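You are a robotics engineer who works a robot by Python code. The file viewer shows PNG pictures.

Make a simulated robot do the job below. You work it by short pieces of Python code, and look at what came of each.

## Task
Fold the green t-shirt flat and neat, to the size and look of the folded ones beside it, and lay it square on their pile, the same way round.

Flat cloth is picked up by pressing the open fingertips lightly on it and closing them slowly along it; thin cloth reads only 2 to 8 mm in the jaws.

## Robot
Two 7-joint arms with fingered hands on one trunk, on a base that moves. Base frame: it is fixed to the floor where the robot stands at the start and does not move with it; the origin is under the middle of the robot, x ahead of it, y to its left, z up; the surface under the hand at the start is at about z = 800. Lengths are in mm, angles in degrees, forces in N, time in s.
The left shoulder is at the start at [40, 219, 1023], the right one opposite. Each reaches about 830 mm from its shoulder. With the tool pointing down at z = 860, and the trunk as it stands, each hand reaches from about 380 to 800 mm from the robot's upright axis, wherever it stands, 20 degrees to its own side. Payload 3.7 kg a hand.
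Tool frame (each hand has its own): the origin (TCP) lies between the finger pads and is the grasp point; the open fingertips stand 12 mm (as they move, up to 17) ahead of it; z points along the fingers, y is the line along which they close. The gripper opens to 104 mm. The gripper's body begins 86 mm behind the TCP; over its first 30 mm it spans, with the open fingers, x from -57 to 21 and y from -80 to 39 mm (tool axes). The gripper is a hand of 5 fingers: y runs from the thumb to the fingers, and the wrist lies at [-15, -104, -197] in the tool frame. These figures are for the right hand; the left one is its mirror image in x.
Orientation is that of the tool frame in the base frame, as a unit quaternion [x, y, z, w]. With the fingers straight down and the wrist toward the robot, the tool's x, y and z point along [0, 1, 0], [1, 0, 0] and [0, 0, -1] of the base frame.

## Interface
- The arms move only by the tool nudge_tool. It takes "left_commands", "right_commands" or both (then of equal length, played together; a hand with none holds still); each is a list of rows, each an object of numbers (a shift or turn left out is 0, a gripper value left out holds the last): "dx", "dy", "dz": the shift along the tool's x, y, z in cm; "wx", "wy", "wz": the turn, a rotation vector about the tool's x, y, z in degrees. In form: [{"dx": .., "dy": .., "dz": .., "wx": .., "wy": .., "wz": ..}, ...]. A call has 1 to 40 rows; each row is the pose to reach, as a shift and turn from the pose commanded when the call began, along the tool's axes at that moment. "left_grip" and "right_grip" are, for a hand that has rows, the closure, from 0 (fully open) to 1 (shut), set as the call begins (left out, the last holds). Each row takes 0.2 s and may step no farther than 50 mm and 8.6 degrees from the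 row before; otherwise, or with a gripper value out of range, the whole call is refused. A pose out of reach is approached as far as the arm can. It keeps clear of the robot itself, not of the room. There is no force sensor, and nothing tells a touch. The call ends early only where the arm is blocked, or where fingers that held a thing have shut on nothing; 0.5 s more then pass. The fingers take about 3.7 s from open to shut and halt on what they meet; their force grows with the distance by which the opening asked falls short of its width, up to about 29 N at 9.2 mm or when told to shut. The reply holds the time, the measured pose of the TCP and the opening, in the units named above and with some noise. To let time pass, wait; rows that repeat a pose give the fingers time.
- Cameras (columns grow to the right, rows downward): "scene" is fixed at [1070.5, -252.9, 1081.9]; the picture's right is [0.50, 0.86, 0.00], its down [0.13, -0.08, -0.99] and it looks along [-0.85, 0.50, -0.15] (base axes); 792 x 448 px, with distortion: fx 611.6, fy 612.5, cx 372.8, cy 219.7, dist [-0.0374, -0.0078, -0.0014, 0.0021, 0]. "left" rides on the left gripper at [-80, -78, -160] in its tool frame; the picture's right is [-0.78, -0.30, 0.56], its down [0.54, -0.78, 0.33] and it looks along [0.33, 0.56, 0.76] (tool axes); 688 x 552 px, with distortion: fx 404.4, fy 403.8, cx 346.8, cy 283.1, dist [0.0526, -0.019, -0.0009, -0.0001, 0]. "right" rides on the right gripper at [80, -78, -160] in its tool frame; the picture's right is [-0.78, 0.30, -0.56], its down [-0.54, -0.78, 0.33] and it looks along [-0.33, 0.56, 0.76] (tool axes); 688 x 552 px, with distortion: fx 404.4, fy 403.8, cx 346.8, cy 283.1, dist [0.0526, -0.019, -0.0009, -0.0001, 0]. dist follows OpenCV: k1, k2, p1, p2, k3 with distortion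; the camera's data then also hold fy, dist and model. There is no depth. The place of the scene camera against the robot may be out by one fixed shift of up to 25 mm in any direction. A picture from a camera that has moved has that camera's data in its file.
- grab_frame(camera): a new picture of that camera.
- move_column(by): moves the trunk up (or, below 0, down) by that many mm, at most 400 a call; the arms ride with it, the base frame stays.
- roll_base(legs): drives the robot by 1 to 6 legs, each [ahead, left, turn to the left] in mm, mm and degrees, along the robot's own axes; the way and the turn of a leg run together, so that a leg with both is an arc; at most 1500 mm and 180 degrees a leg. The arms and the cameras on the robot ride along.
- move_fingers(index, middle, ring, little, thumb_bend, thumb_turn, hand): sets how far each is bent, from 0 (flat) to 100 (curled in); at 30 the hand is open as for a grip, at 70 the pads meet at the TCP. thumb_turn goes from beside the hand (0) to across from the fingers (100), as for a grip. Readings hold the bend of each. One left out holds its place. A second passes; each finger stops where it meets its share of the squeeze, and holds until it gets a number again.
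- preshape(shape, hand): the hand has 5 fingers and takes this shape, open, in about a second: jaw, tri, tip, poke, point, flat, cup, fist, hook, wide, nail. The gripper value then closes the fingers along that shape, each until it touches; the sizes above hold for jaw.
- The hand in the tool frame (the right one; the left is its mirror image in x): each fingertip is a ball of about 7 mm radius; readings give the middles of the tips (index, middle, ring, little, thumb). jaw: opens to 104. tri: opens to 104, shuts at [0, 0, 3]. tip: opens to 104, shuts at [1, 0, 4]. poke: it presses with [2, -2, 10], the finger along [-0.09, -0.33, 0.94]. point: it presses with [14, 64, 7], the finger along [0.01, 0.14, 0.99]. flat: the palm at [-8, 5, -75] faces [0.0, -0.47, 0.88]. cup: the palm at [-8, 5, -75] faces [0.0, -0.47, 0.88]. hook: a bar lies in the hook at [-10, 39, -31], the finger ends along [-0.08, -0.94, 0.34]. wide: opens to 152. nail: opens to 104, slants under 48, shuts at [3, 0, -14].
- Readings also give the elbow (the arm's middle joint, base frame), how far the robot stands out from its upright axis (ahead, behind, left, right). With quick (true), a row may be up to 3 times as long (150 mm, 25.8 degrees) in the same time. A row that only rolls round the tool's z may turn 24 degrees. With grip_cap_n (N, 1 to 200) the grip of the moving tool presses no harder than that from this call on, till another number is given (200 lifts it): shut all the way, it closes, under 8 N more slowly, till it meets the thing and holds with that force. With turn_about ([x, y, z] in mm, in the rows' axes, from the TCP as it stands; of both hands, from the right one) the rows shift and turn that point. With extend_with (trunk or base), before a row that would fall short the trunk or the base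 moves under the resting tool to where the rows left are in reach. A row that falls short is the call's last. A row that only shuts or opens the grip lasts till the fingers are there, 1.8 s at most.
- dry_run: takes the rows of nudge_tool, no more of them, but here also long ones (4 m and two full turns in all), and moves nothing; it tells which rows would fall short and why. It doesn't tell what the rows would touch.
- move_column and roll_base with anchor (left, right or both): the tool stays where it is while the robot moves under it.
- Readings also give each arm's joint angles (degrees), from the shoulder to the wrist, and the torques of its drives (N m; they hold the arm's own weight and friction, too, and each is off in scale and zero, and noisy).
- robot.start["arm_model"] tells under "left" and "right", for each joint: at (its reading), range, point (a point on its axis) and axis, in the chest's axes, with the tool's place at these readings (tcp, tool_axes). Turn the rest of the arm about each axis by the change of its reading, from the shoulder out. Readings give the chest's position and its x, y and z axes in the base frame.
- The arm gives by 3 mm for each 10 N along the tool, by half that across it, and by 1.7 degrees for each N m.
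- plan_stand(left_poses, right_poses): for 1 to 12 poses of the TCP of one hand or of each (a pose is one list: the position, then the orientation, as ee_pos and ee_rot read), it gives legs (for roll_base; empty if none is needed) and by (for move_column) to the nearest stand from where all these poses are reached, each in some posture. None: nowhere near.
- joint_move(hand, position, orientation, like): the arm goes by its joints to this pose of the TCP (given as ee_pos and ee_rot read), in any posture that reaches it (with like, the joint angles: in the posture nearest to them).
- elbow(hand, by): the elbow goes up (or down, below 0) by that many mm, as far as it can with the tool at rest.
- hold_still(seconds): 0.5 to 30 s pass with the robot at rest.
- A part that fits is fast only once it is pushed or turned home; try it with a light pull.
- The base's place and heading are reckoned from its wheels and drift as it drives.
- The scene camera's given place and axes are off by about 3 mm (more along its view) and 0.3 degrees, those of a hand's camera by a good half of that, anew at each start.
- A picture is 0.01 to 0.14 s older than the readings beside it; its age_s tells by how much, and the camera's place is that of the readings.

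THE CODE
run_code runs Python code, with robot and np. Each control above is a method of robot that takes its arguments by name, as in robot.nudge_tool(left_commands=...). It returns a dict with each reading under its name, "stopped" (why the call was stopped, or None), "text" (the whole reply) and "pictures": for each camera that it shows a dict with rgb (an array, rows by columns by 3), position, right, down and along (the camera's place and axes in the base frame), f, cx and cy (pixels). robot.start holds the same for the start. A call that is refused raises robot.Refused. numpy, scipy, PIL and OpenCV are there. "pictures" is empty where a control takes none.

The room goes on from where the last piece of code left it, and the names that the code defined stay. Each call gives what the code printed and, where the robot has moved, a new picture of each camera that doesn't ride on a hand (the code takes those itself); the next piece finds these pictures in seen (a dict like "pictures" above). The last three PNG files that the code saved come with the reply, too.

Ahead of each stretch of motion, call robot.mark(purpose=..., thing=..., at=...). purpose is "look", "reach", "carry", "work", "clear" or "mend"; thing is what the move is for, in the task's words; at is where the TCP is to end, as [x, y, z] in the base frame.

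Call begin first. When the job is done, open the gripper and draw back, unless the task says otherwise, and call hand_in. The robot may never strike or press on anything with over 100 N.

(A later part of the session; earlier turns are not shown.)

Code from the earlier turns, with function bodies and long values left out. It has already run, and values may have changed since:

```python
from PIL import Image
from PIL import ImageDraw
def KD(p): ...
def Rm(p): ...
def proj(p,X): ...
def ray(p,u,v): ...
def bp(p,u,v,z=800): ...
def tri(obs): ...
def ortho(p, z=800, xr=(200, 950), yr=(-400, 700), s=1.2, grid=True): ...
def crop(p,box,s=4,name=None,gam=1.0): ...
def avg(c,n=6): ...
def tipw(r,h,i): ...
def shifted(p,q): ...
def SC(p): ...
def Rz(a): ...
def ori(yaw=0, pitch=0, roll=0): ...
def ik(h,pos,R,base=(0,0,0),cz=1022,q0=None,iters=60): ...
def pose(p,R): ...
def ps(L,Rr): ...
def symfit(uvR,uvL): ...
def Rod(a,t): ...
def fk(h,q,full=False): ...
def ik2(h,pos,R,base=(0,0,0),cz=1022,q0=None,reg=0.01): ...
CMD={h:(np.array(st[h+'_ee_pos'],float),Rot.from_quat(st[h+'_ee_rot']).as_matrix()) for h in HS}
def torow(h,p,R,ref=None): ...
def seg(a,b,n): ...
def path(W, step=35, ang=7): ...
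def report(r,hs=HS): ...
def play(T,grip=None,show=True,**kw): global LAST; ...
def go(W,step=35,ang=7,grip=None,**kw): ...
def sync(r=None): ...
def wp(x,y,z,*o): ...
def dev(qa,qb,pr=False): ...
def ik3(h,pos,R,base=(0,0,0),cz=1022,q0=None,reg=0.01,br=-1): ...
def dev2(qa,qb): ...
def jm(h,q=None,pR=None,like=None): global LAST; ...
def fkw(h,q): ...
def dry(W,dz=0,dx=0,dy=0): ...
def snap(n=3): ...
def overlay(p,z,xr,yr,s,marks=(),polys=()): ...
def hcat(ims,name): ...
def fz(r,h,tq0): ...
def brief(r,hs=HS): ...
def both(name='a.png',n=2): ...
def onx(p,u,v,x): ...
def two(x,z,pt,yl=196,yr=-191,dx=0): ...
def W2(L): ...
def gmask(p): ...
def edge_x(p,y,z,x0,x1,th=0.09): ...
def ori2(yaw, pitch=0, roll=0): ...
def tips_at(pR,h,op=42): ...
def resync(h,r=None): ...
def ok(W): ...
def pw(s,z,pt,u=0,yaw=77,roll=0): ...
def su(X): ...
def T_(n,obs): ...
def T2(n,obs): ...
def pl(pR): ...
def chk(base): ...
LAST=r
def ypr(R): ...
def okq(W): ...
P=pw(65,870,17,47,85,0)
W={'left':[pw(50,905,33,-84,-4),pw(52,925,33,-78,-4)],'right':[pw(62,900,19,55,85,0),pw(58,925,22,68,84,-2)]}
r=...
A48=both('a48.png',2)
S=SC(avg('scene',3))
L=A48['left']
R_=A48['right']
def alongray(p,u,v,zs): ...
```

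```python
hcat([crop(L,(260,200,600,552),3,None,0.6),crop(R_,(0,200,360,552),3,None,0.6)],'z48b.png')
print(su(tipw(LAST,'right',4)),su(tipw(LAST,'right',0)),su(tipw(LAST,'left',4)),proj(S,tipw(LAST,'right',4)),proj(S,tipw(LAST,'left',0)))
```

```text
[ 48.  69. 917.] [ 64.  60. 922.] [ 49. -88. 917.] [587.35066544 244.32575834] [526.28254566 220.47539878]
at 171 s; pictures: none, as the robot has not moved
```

View /workdir/runs/start0/z48b.png

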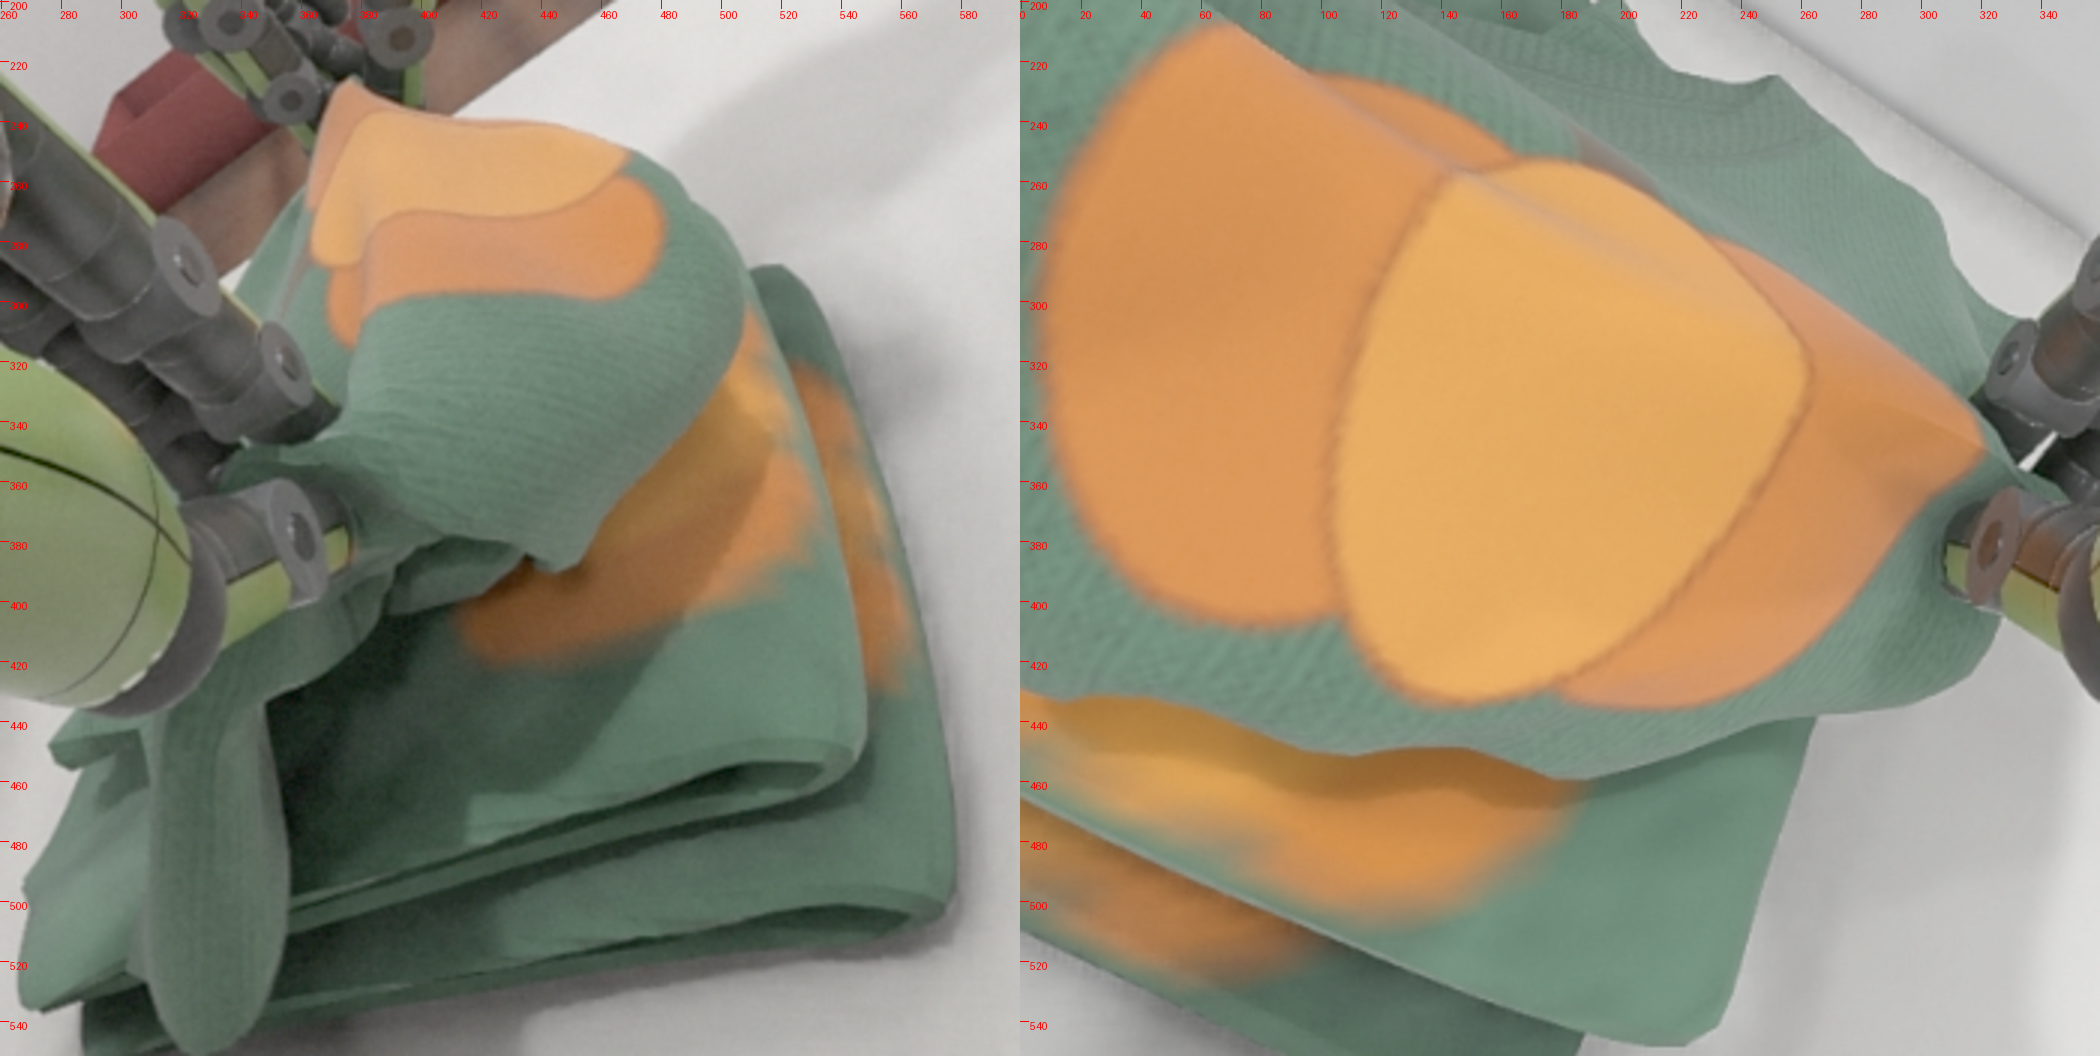

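```python
import os
W={'left':[pw(15,910,33,-76,-4),pw(-8,888,33,-76,-4),pw(-6,876,33,-76,-4)],'right':[pw(18,912,22,70,84,-2),pw(-6,893,20,70,84,-2),pw(-4,881,20,70,84,-2)]}
W2={'left':[pw(32,868,30,-76,-4)],'right':[pw(36,874,18,70,84,-2)]}
if ok({h:W[h]+W2[h] for h in W}):
    r=go(W,step=14,show=False); print(r['stopped'])
    A49=both('a49.png',1); S49=SC(avg('scene',2))
    r=go(W2,step=9,show=False); print(r['stopped'])
A50=both('a50.png',2)
S=SC(avg('scene',3)); hcat([crop(S49,(420,200,720,350),3,None,0.7),crop(S,(420,200,720,350),3,None,0.7)],'s50.png')
```

```text
None
None
at 177 s; pictures: scene, a49.png, a50.png, s50.png
```

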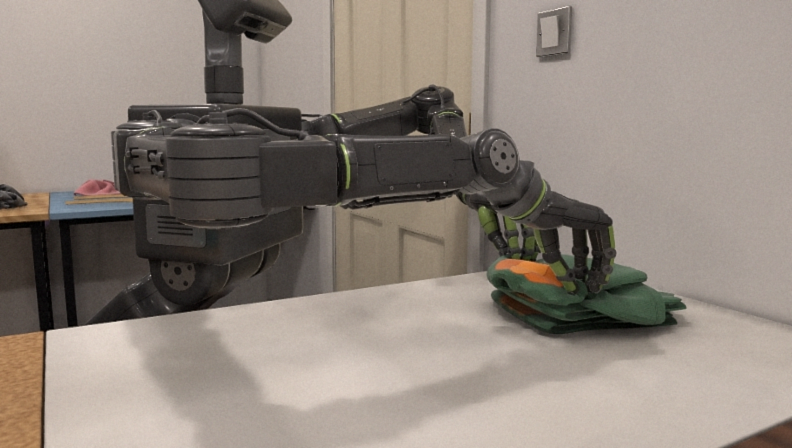

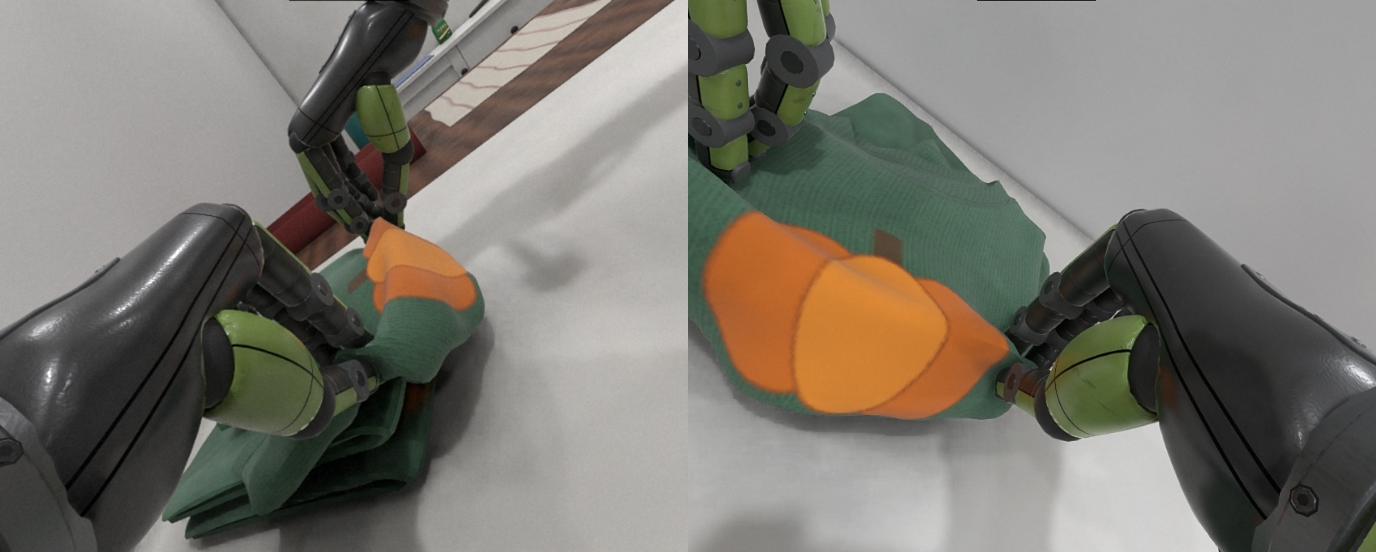

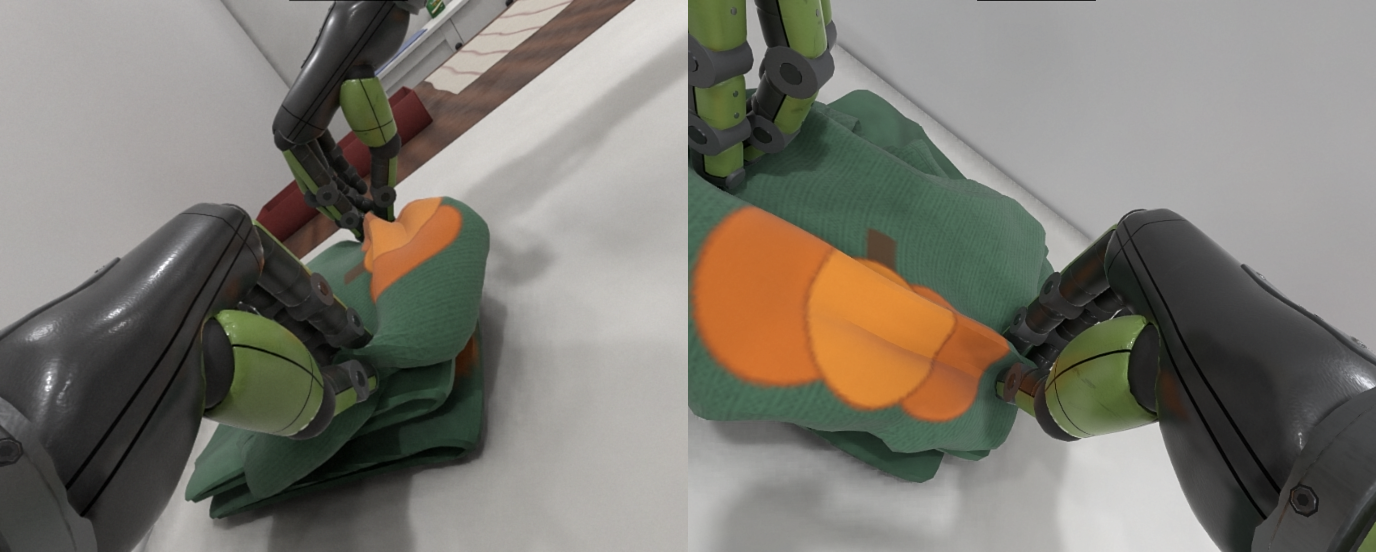

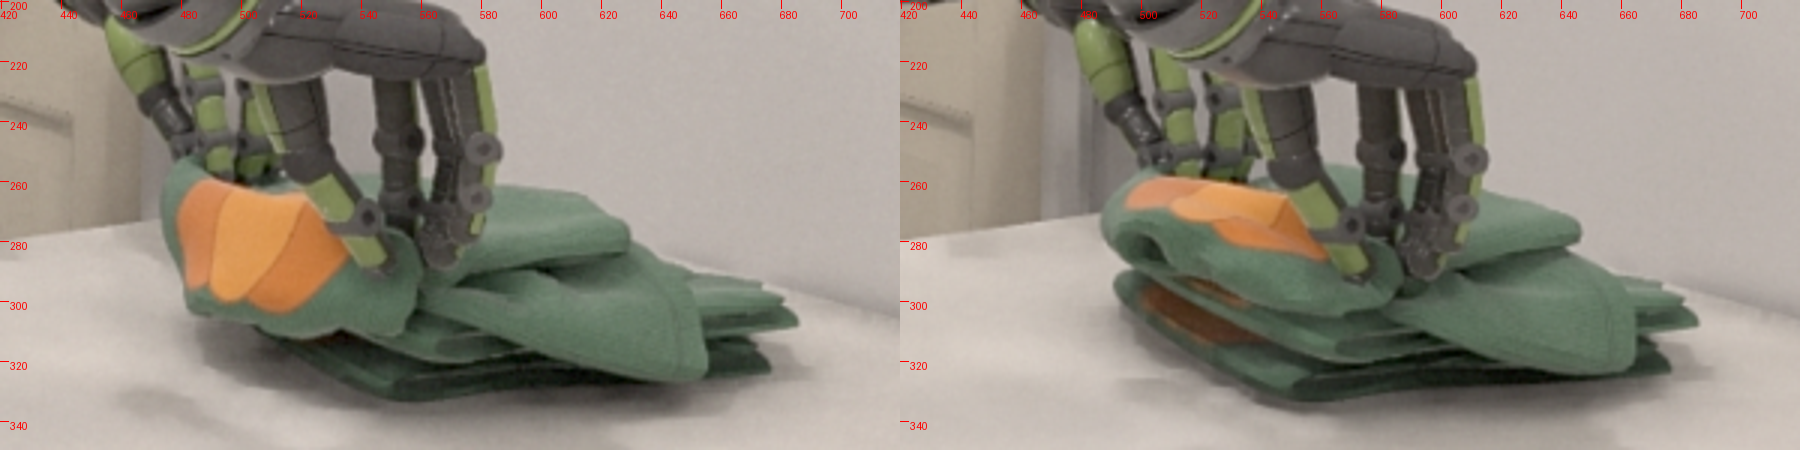

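```python
S=SC(avg('scene',8))
crop(S,(470,235,710,345),7,'s50z.png',0.65)
L=avg('left',4); R_=avg('right',4)
crop(L,(160,170,520,540),4,'l50z.png',0.6)
crop(R_,(0,60,400,500),3,'r50z.png',0.6)
```

```text
at 181 s; pictures: s50z.png, l50z.png, r50z.png
```

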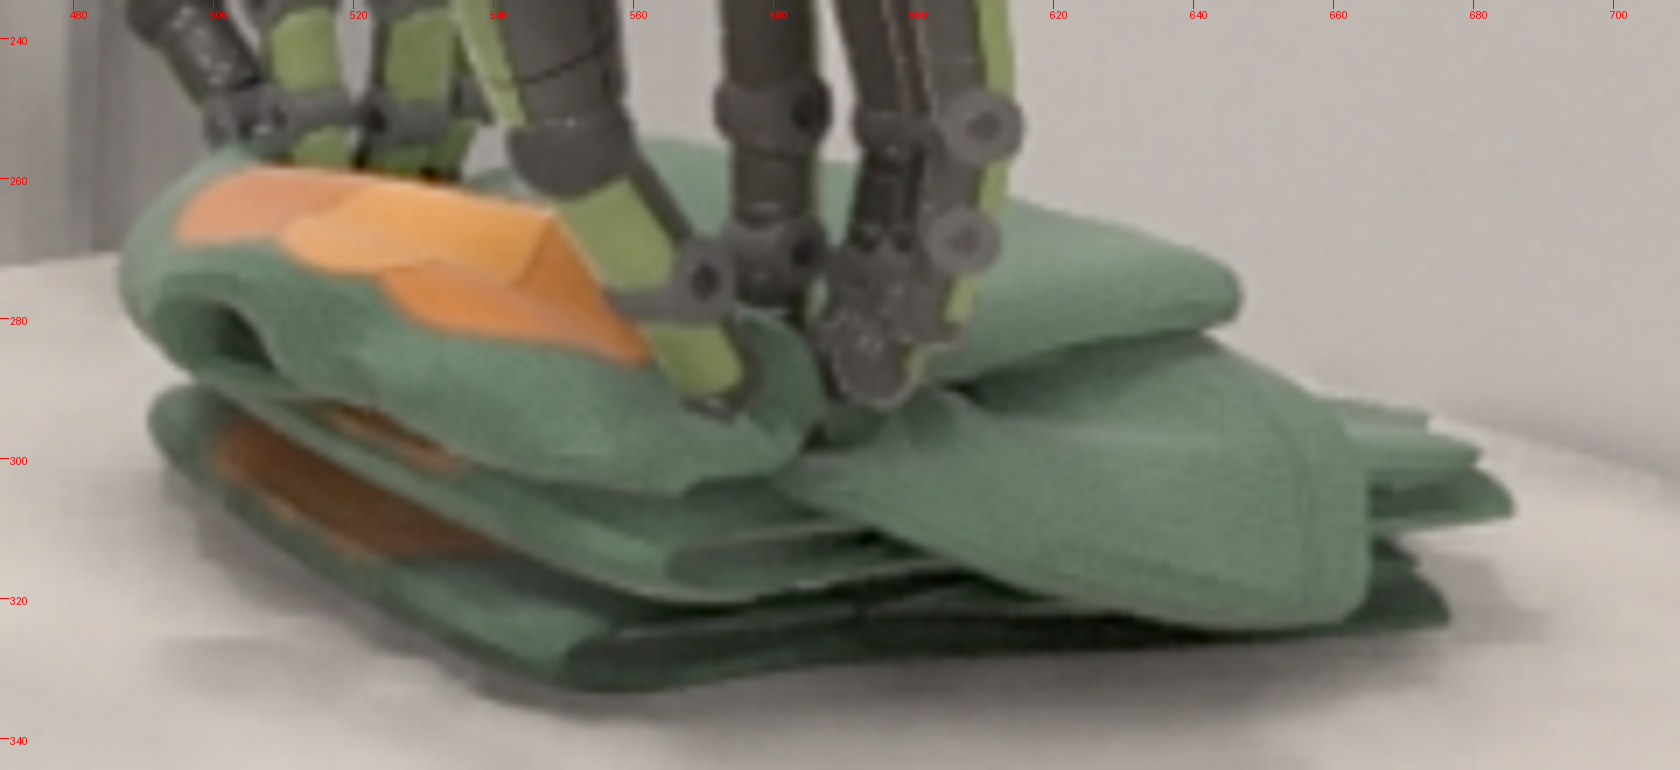

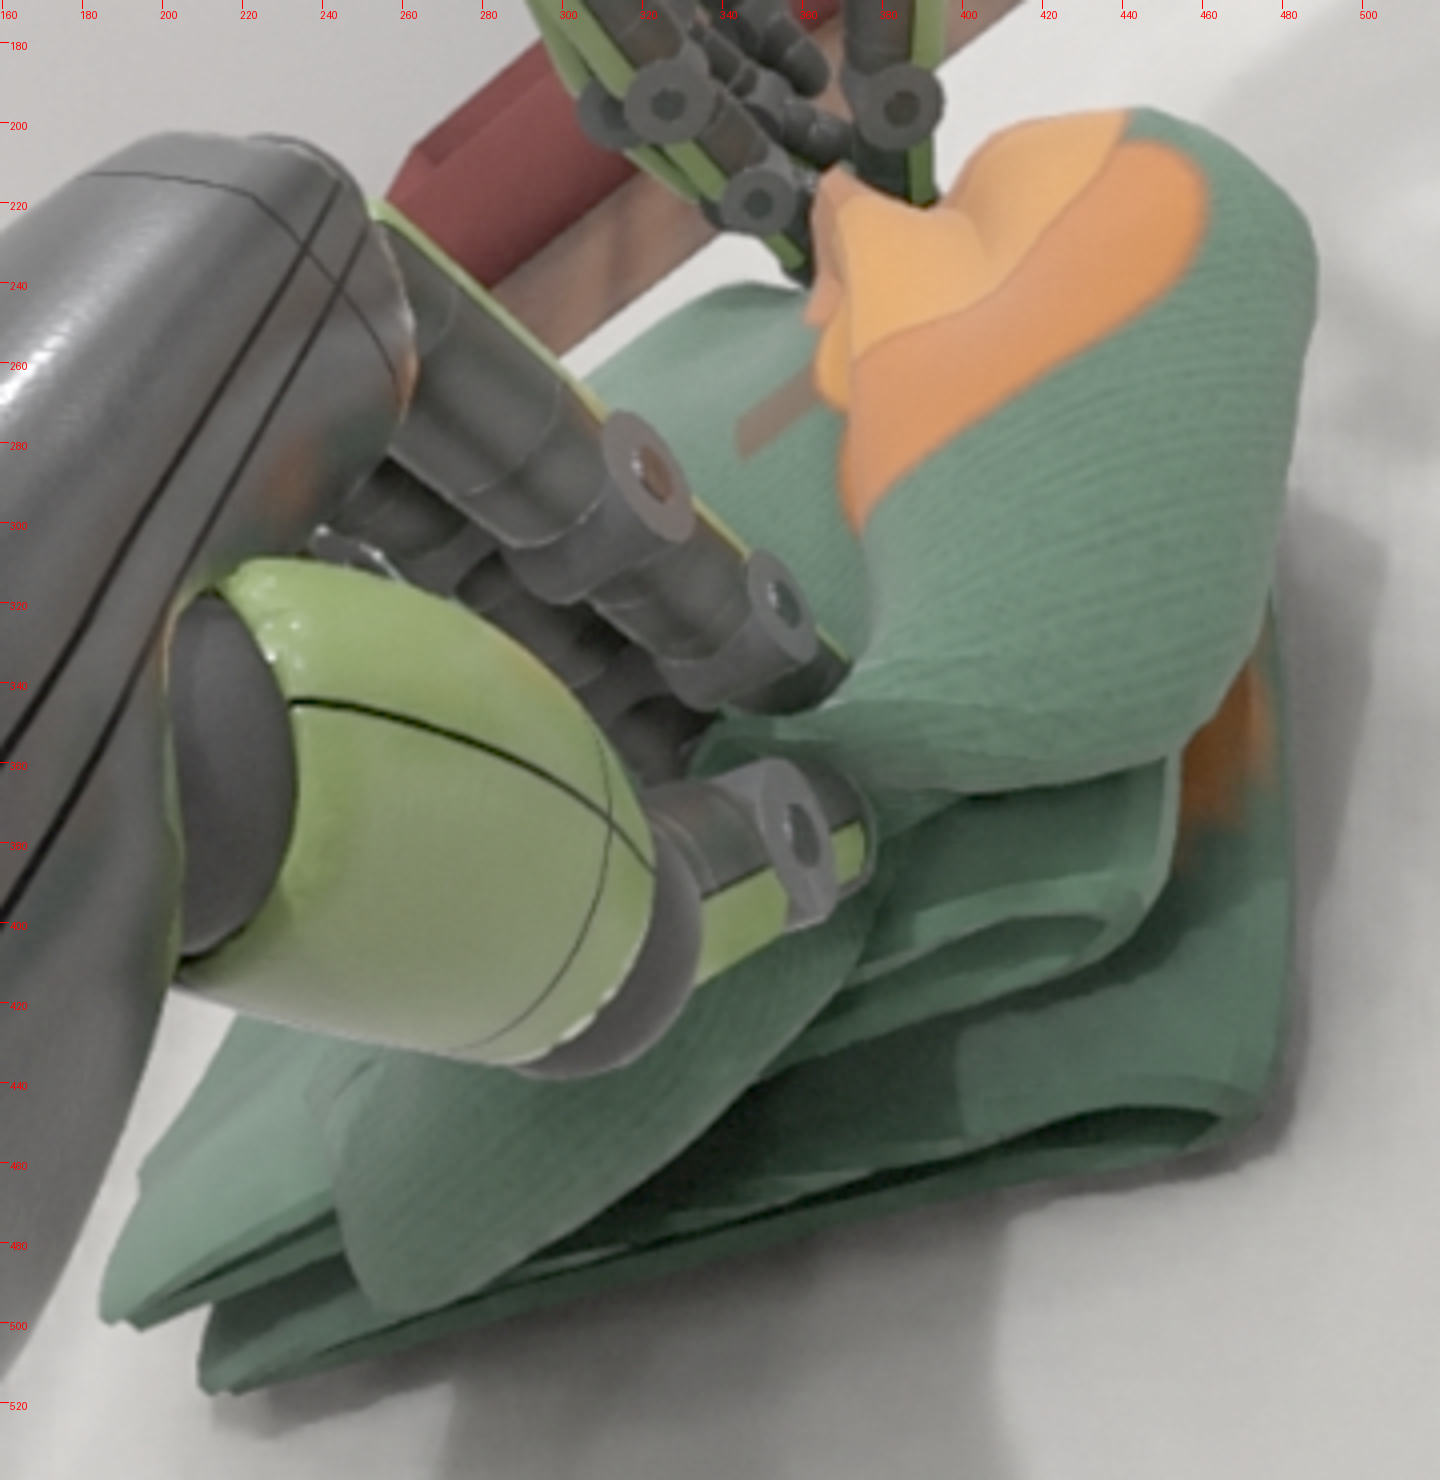

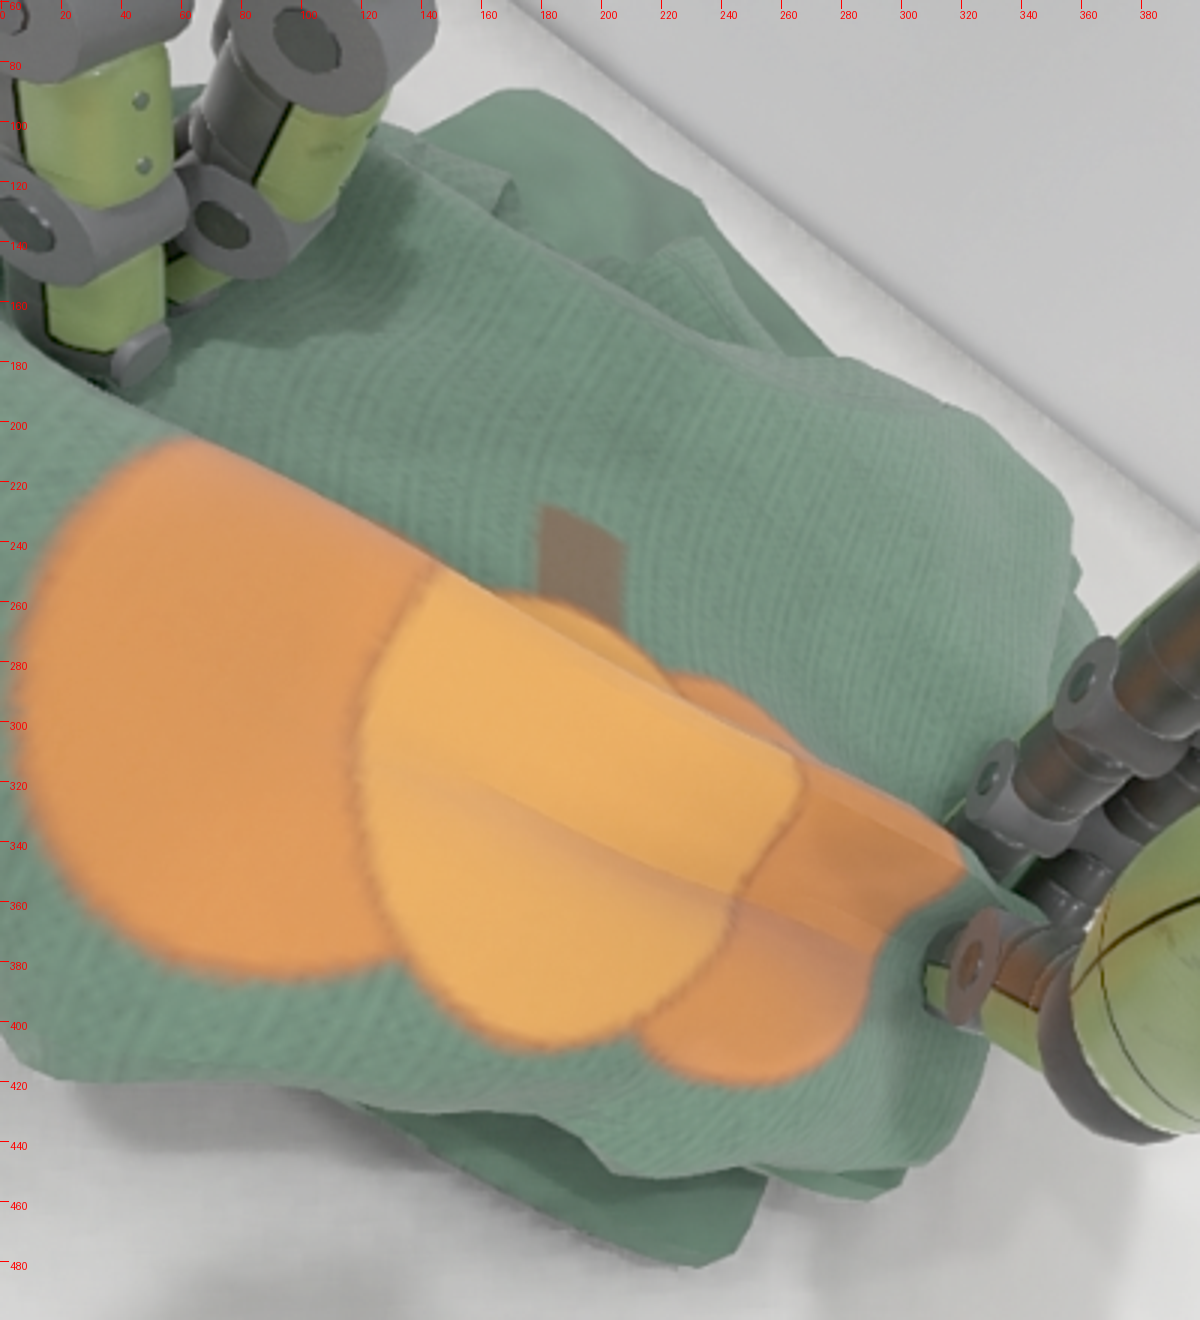

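```python
fs=sorted([f for f in os.listdir('.') if f.endswith('.png')],key=lambda f:os.path.getmtime(f))
print(fs)
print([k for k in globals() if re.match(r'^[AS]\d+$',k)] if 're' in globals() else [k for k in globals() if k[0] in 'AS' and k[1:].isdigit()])
```

```text
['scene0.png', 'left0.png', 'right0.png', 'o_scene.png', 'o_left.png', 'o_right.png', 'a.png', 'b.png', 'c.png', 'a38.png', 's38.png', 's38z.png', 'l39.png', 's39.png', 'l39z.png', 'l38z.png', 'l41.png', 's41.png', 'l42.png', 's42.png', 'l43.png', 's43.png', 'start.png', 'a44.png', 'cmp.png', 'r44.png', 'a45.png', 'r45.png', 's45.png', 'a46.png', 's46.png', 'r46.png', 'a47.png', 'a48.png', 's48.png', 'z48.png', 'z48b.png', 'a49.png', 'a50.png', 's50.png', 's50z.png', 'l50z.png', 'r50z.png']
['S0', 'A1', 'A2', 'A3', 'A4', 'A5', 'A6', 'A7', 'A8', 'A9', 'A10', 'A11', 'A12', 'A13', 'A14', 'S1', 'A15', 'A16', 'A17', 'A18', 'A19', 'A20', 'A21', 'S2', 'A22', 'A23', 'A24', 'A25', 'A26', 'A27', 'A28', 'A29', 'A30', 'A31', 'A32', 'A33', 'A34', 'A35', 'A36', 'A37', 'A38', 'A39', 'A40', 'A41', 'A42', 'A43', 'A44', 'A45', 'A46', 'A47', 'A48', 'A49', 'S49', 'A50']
at 181 s; pictures: none, as the robot has not moved
```

```python
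def pics(v):
    if isinstance(v,dict) and 'rgb' in v: return [v]
    if isinstance(v,dict): return [x for x in v.values() if isinstance(x,dict) and 'rgb' in x]
    return []
def sheet(names,name,w=330):
    tiles=[]
    for n in names:
        for p in pics(globals()[n])[:2]:
            im=Image.fromarray((255*(p['rgb']/255.)**0.75).astype(np.uint8)); im=im.resize((w,int(w*im.height/im.width))); ImageDraw.Draw(im).text((4,4),n,fill=(255,0,0)); tiles.append(im)
    H=max(t.height for t in tiles); C=6; out=Image.new('RGB',(C*w,H*((len(tiles)+C-1)//C)))
    for i,t in enumerate(tiles): out.paste(t,((i%C)*w,(i//C)*H))
    out.save(name)
sheet(['A%d'%i for i in range(1,16)],'sh1.png')
sheet(['A%d'%i for i in range(16,35)],'sh2.png')
```

```text
at 181 s; pictures: sh1.png, sh2.png
```

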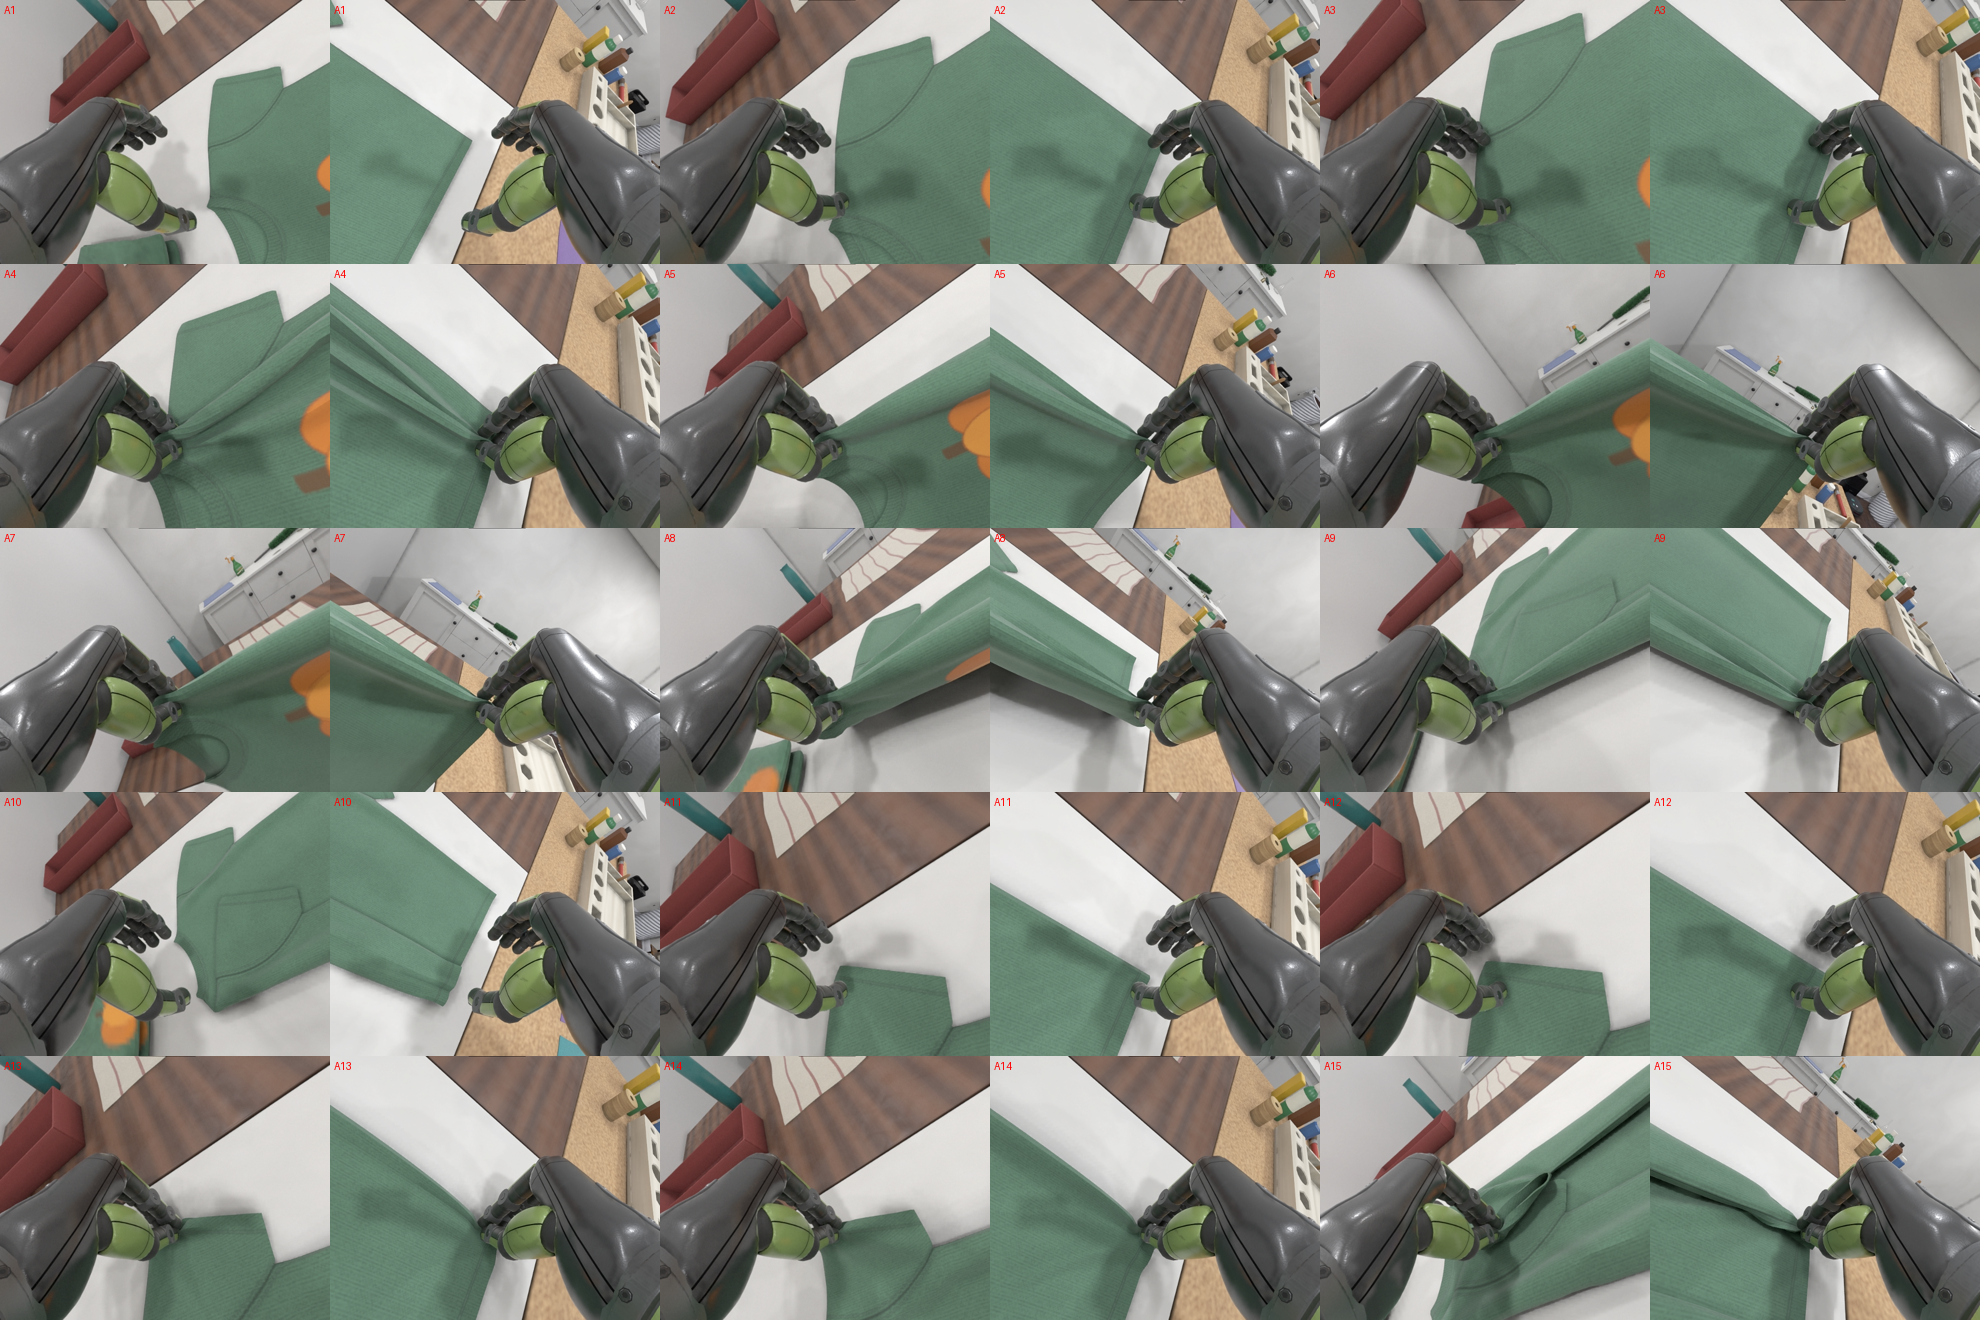

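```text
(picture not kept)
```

View /workdir/runs/start0/o_left.png

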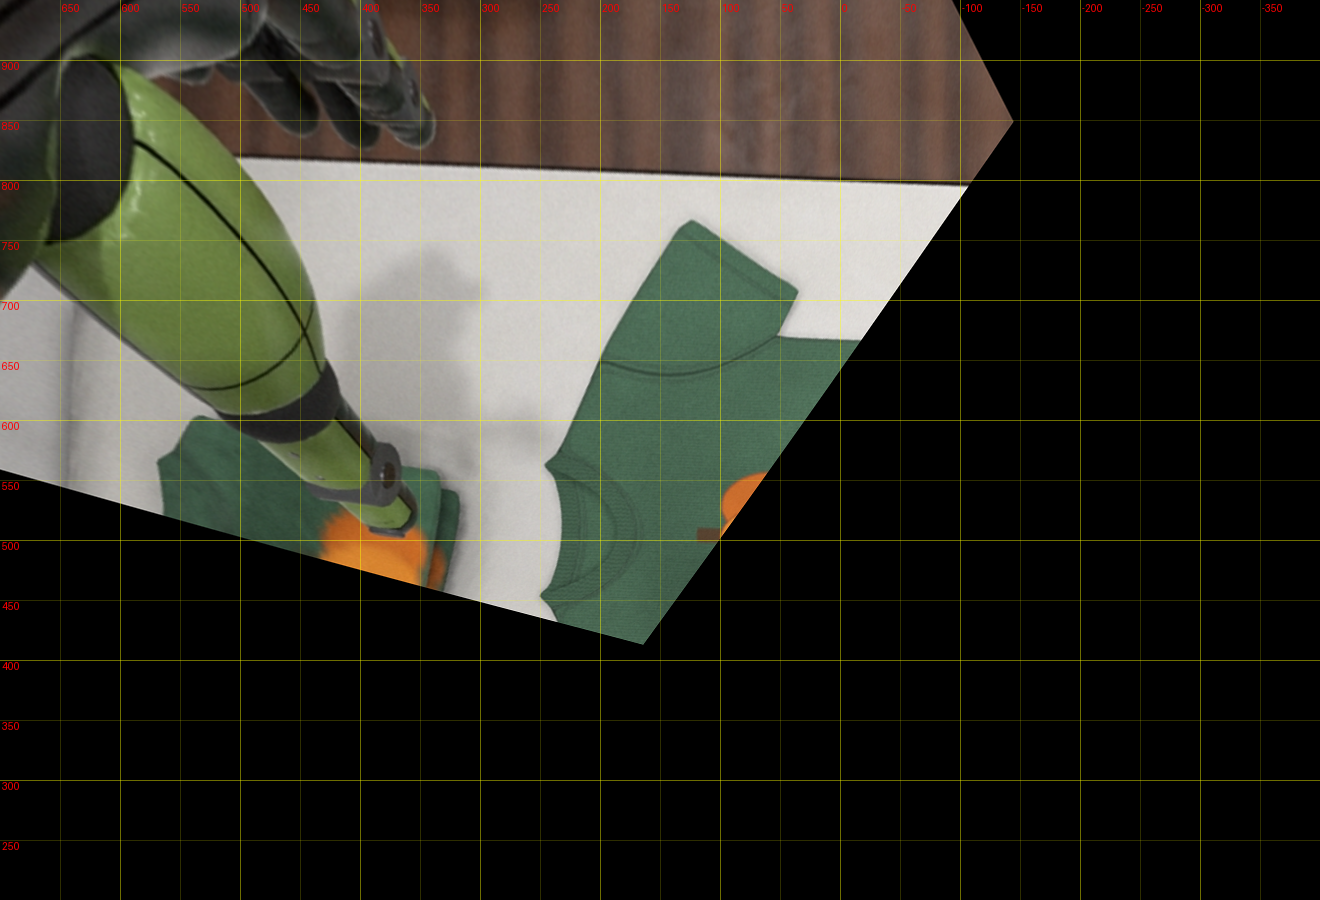

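```python
robot.mark(purpose='mend',thing='green t-shirt: let go, then take it by the shoulders to open the top half',at=pw(130,950,15,-70,25)[0].tolist())
T={'left':[CMD['left']]*3+[pw(32,870+2*i,30,-76,-4) for i in range(4)],'right':[CMD['right']]*3+[pw(36,876+2*i,18,70,84,-2) for i in range(4)]}
W={'left':[pw(36,915,28,-84,-2),pw(100,965,15,-85,20)],'right':[pw(40,920,18,76,84,-2),pw(100,965,18,75,80,-4)]}
if ok(W):
    r=play(T,grip=0.58,show=False); print(r['left_opening'],r['right_opening'])
    r=go(W,step=[15,25],show=False); print(r['stopped'],r['left_opening'],r['right_opening'],r['left_elbow'])
A51=both('a51.png',3)
S=SC(avg('scene',4)); crop(S,(460,220,720,350),6,'s51.png',0.65)
```

```text
44.0 42.5
None 44.1 42.5 [-5.9, 412.9, 1266.9]
at 186 s; pictures: scene, a51.png, s51.png
```

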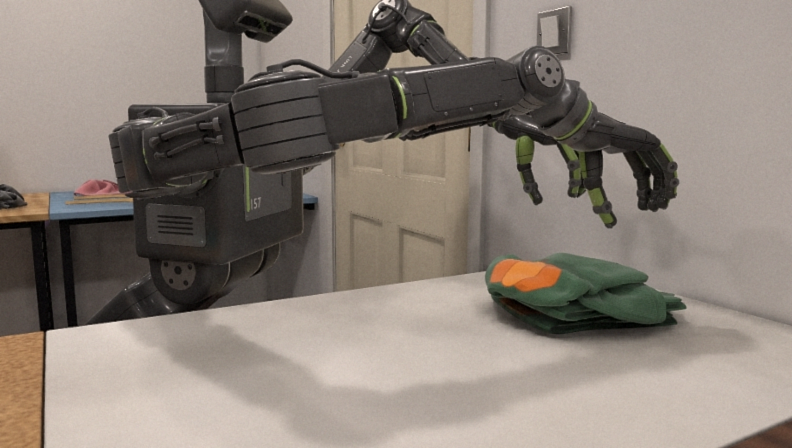

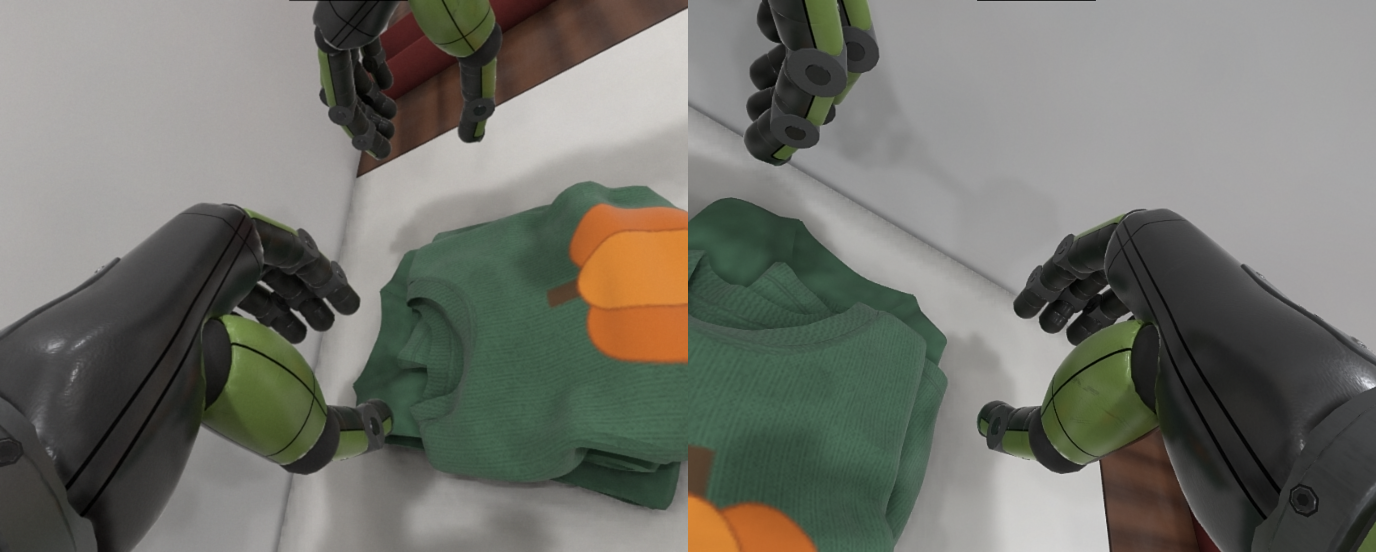

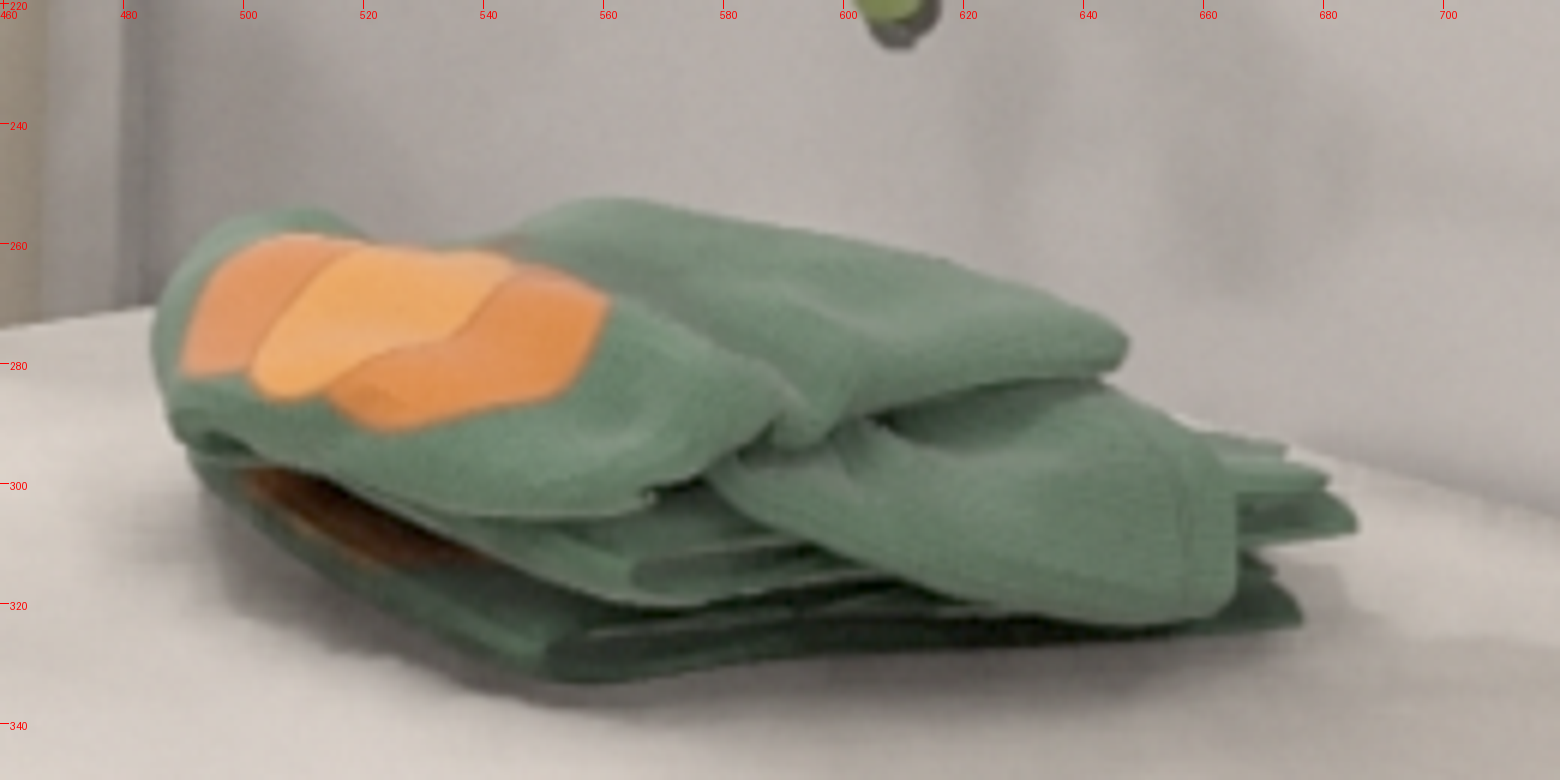

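```python
L=A51['left']; R_=A51['right']
crop(L,(330,160,688,530),4,'l51.png',0.6)
crop(R_,(0,180,320,552),4,'r51.png',0.6)
print(LAST['left_joint angles'],LAST['right_joint angles'])
```

```text
[145.9, 18.2, -145.6, 105.4, 78.5, -19.9, 76.5] [99.7, 31.4, -87.0, 78.8, -99.2, 46.1, -166.0]
at 186 s; pictures: l51.png, r51.png
```

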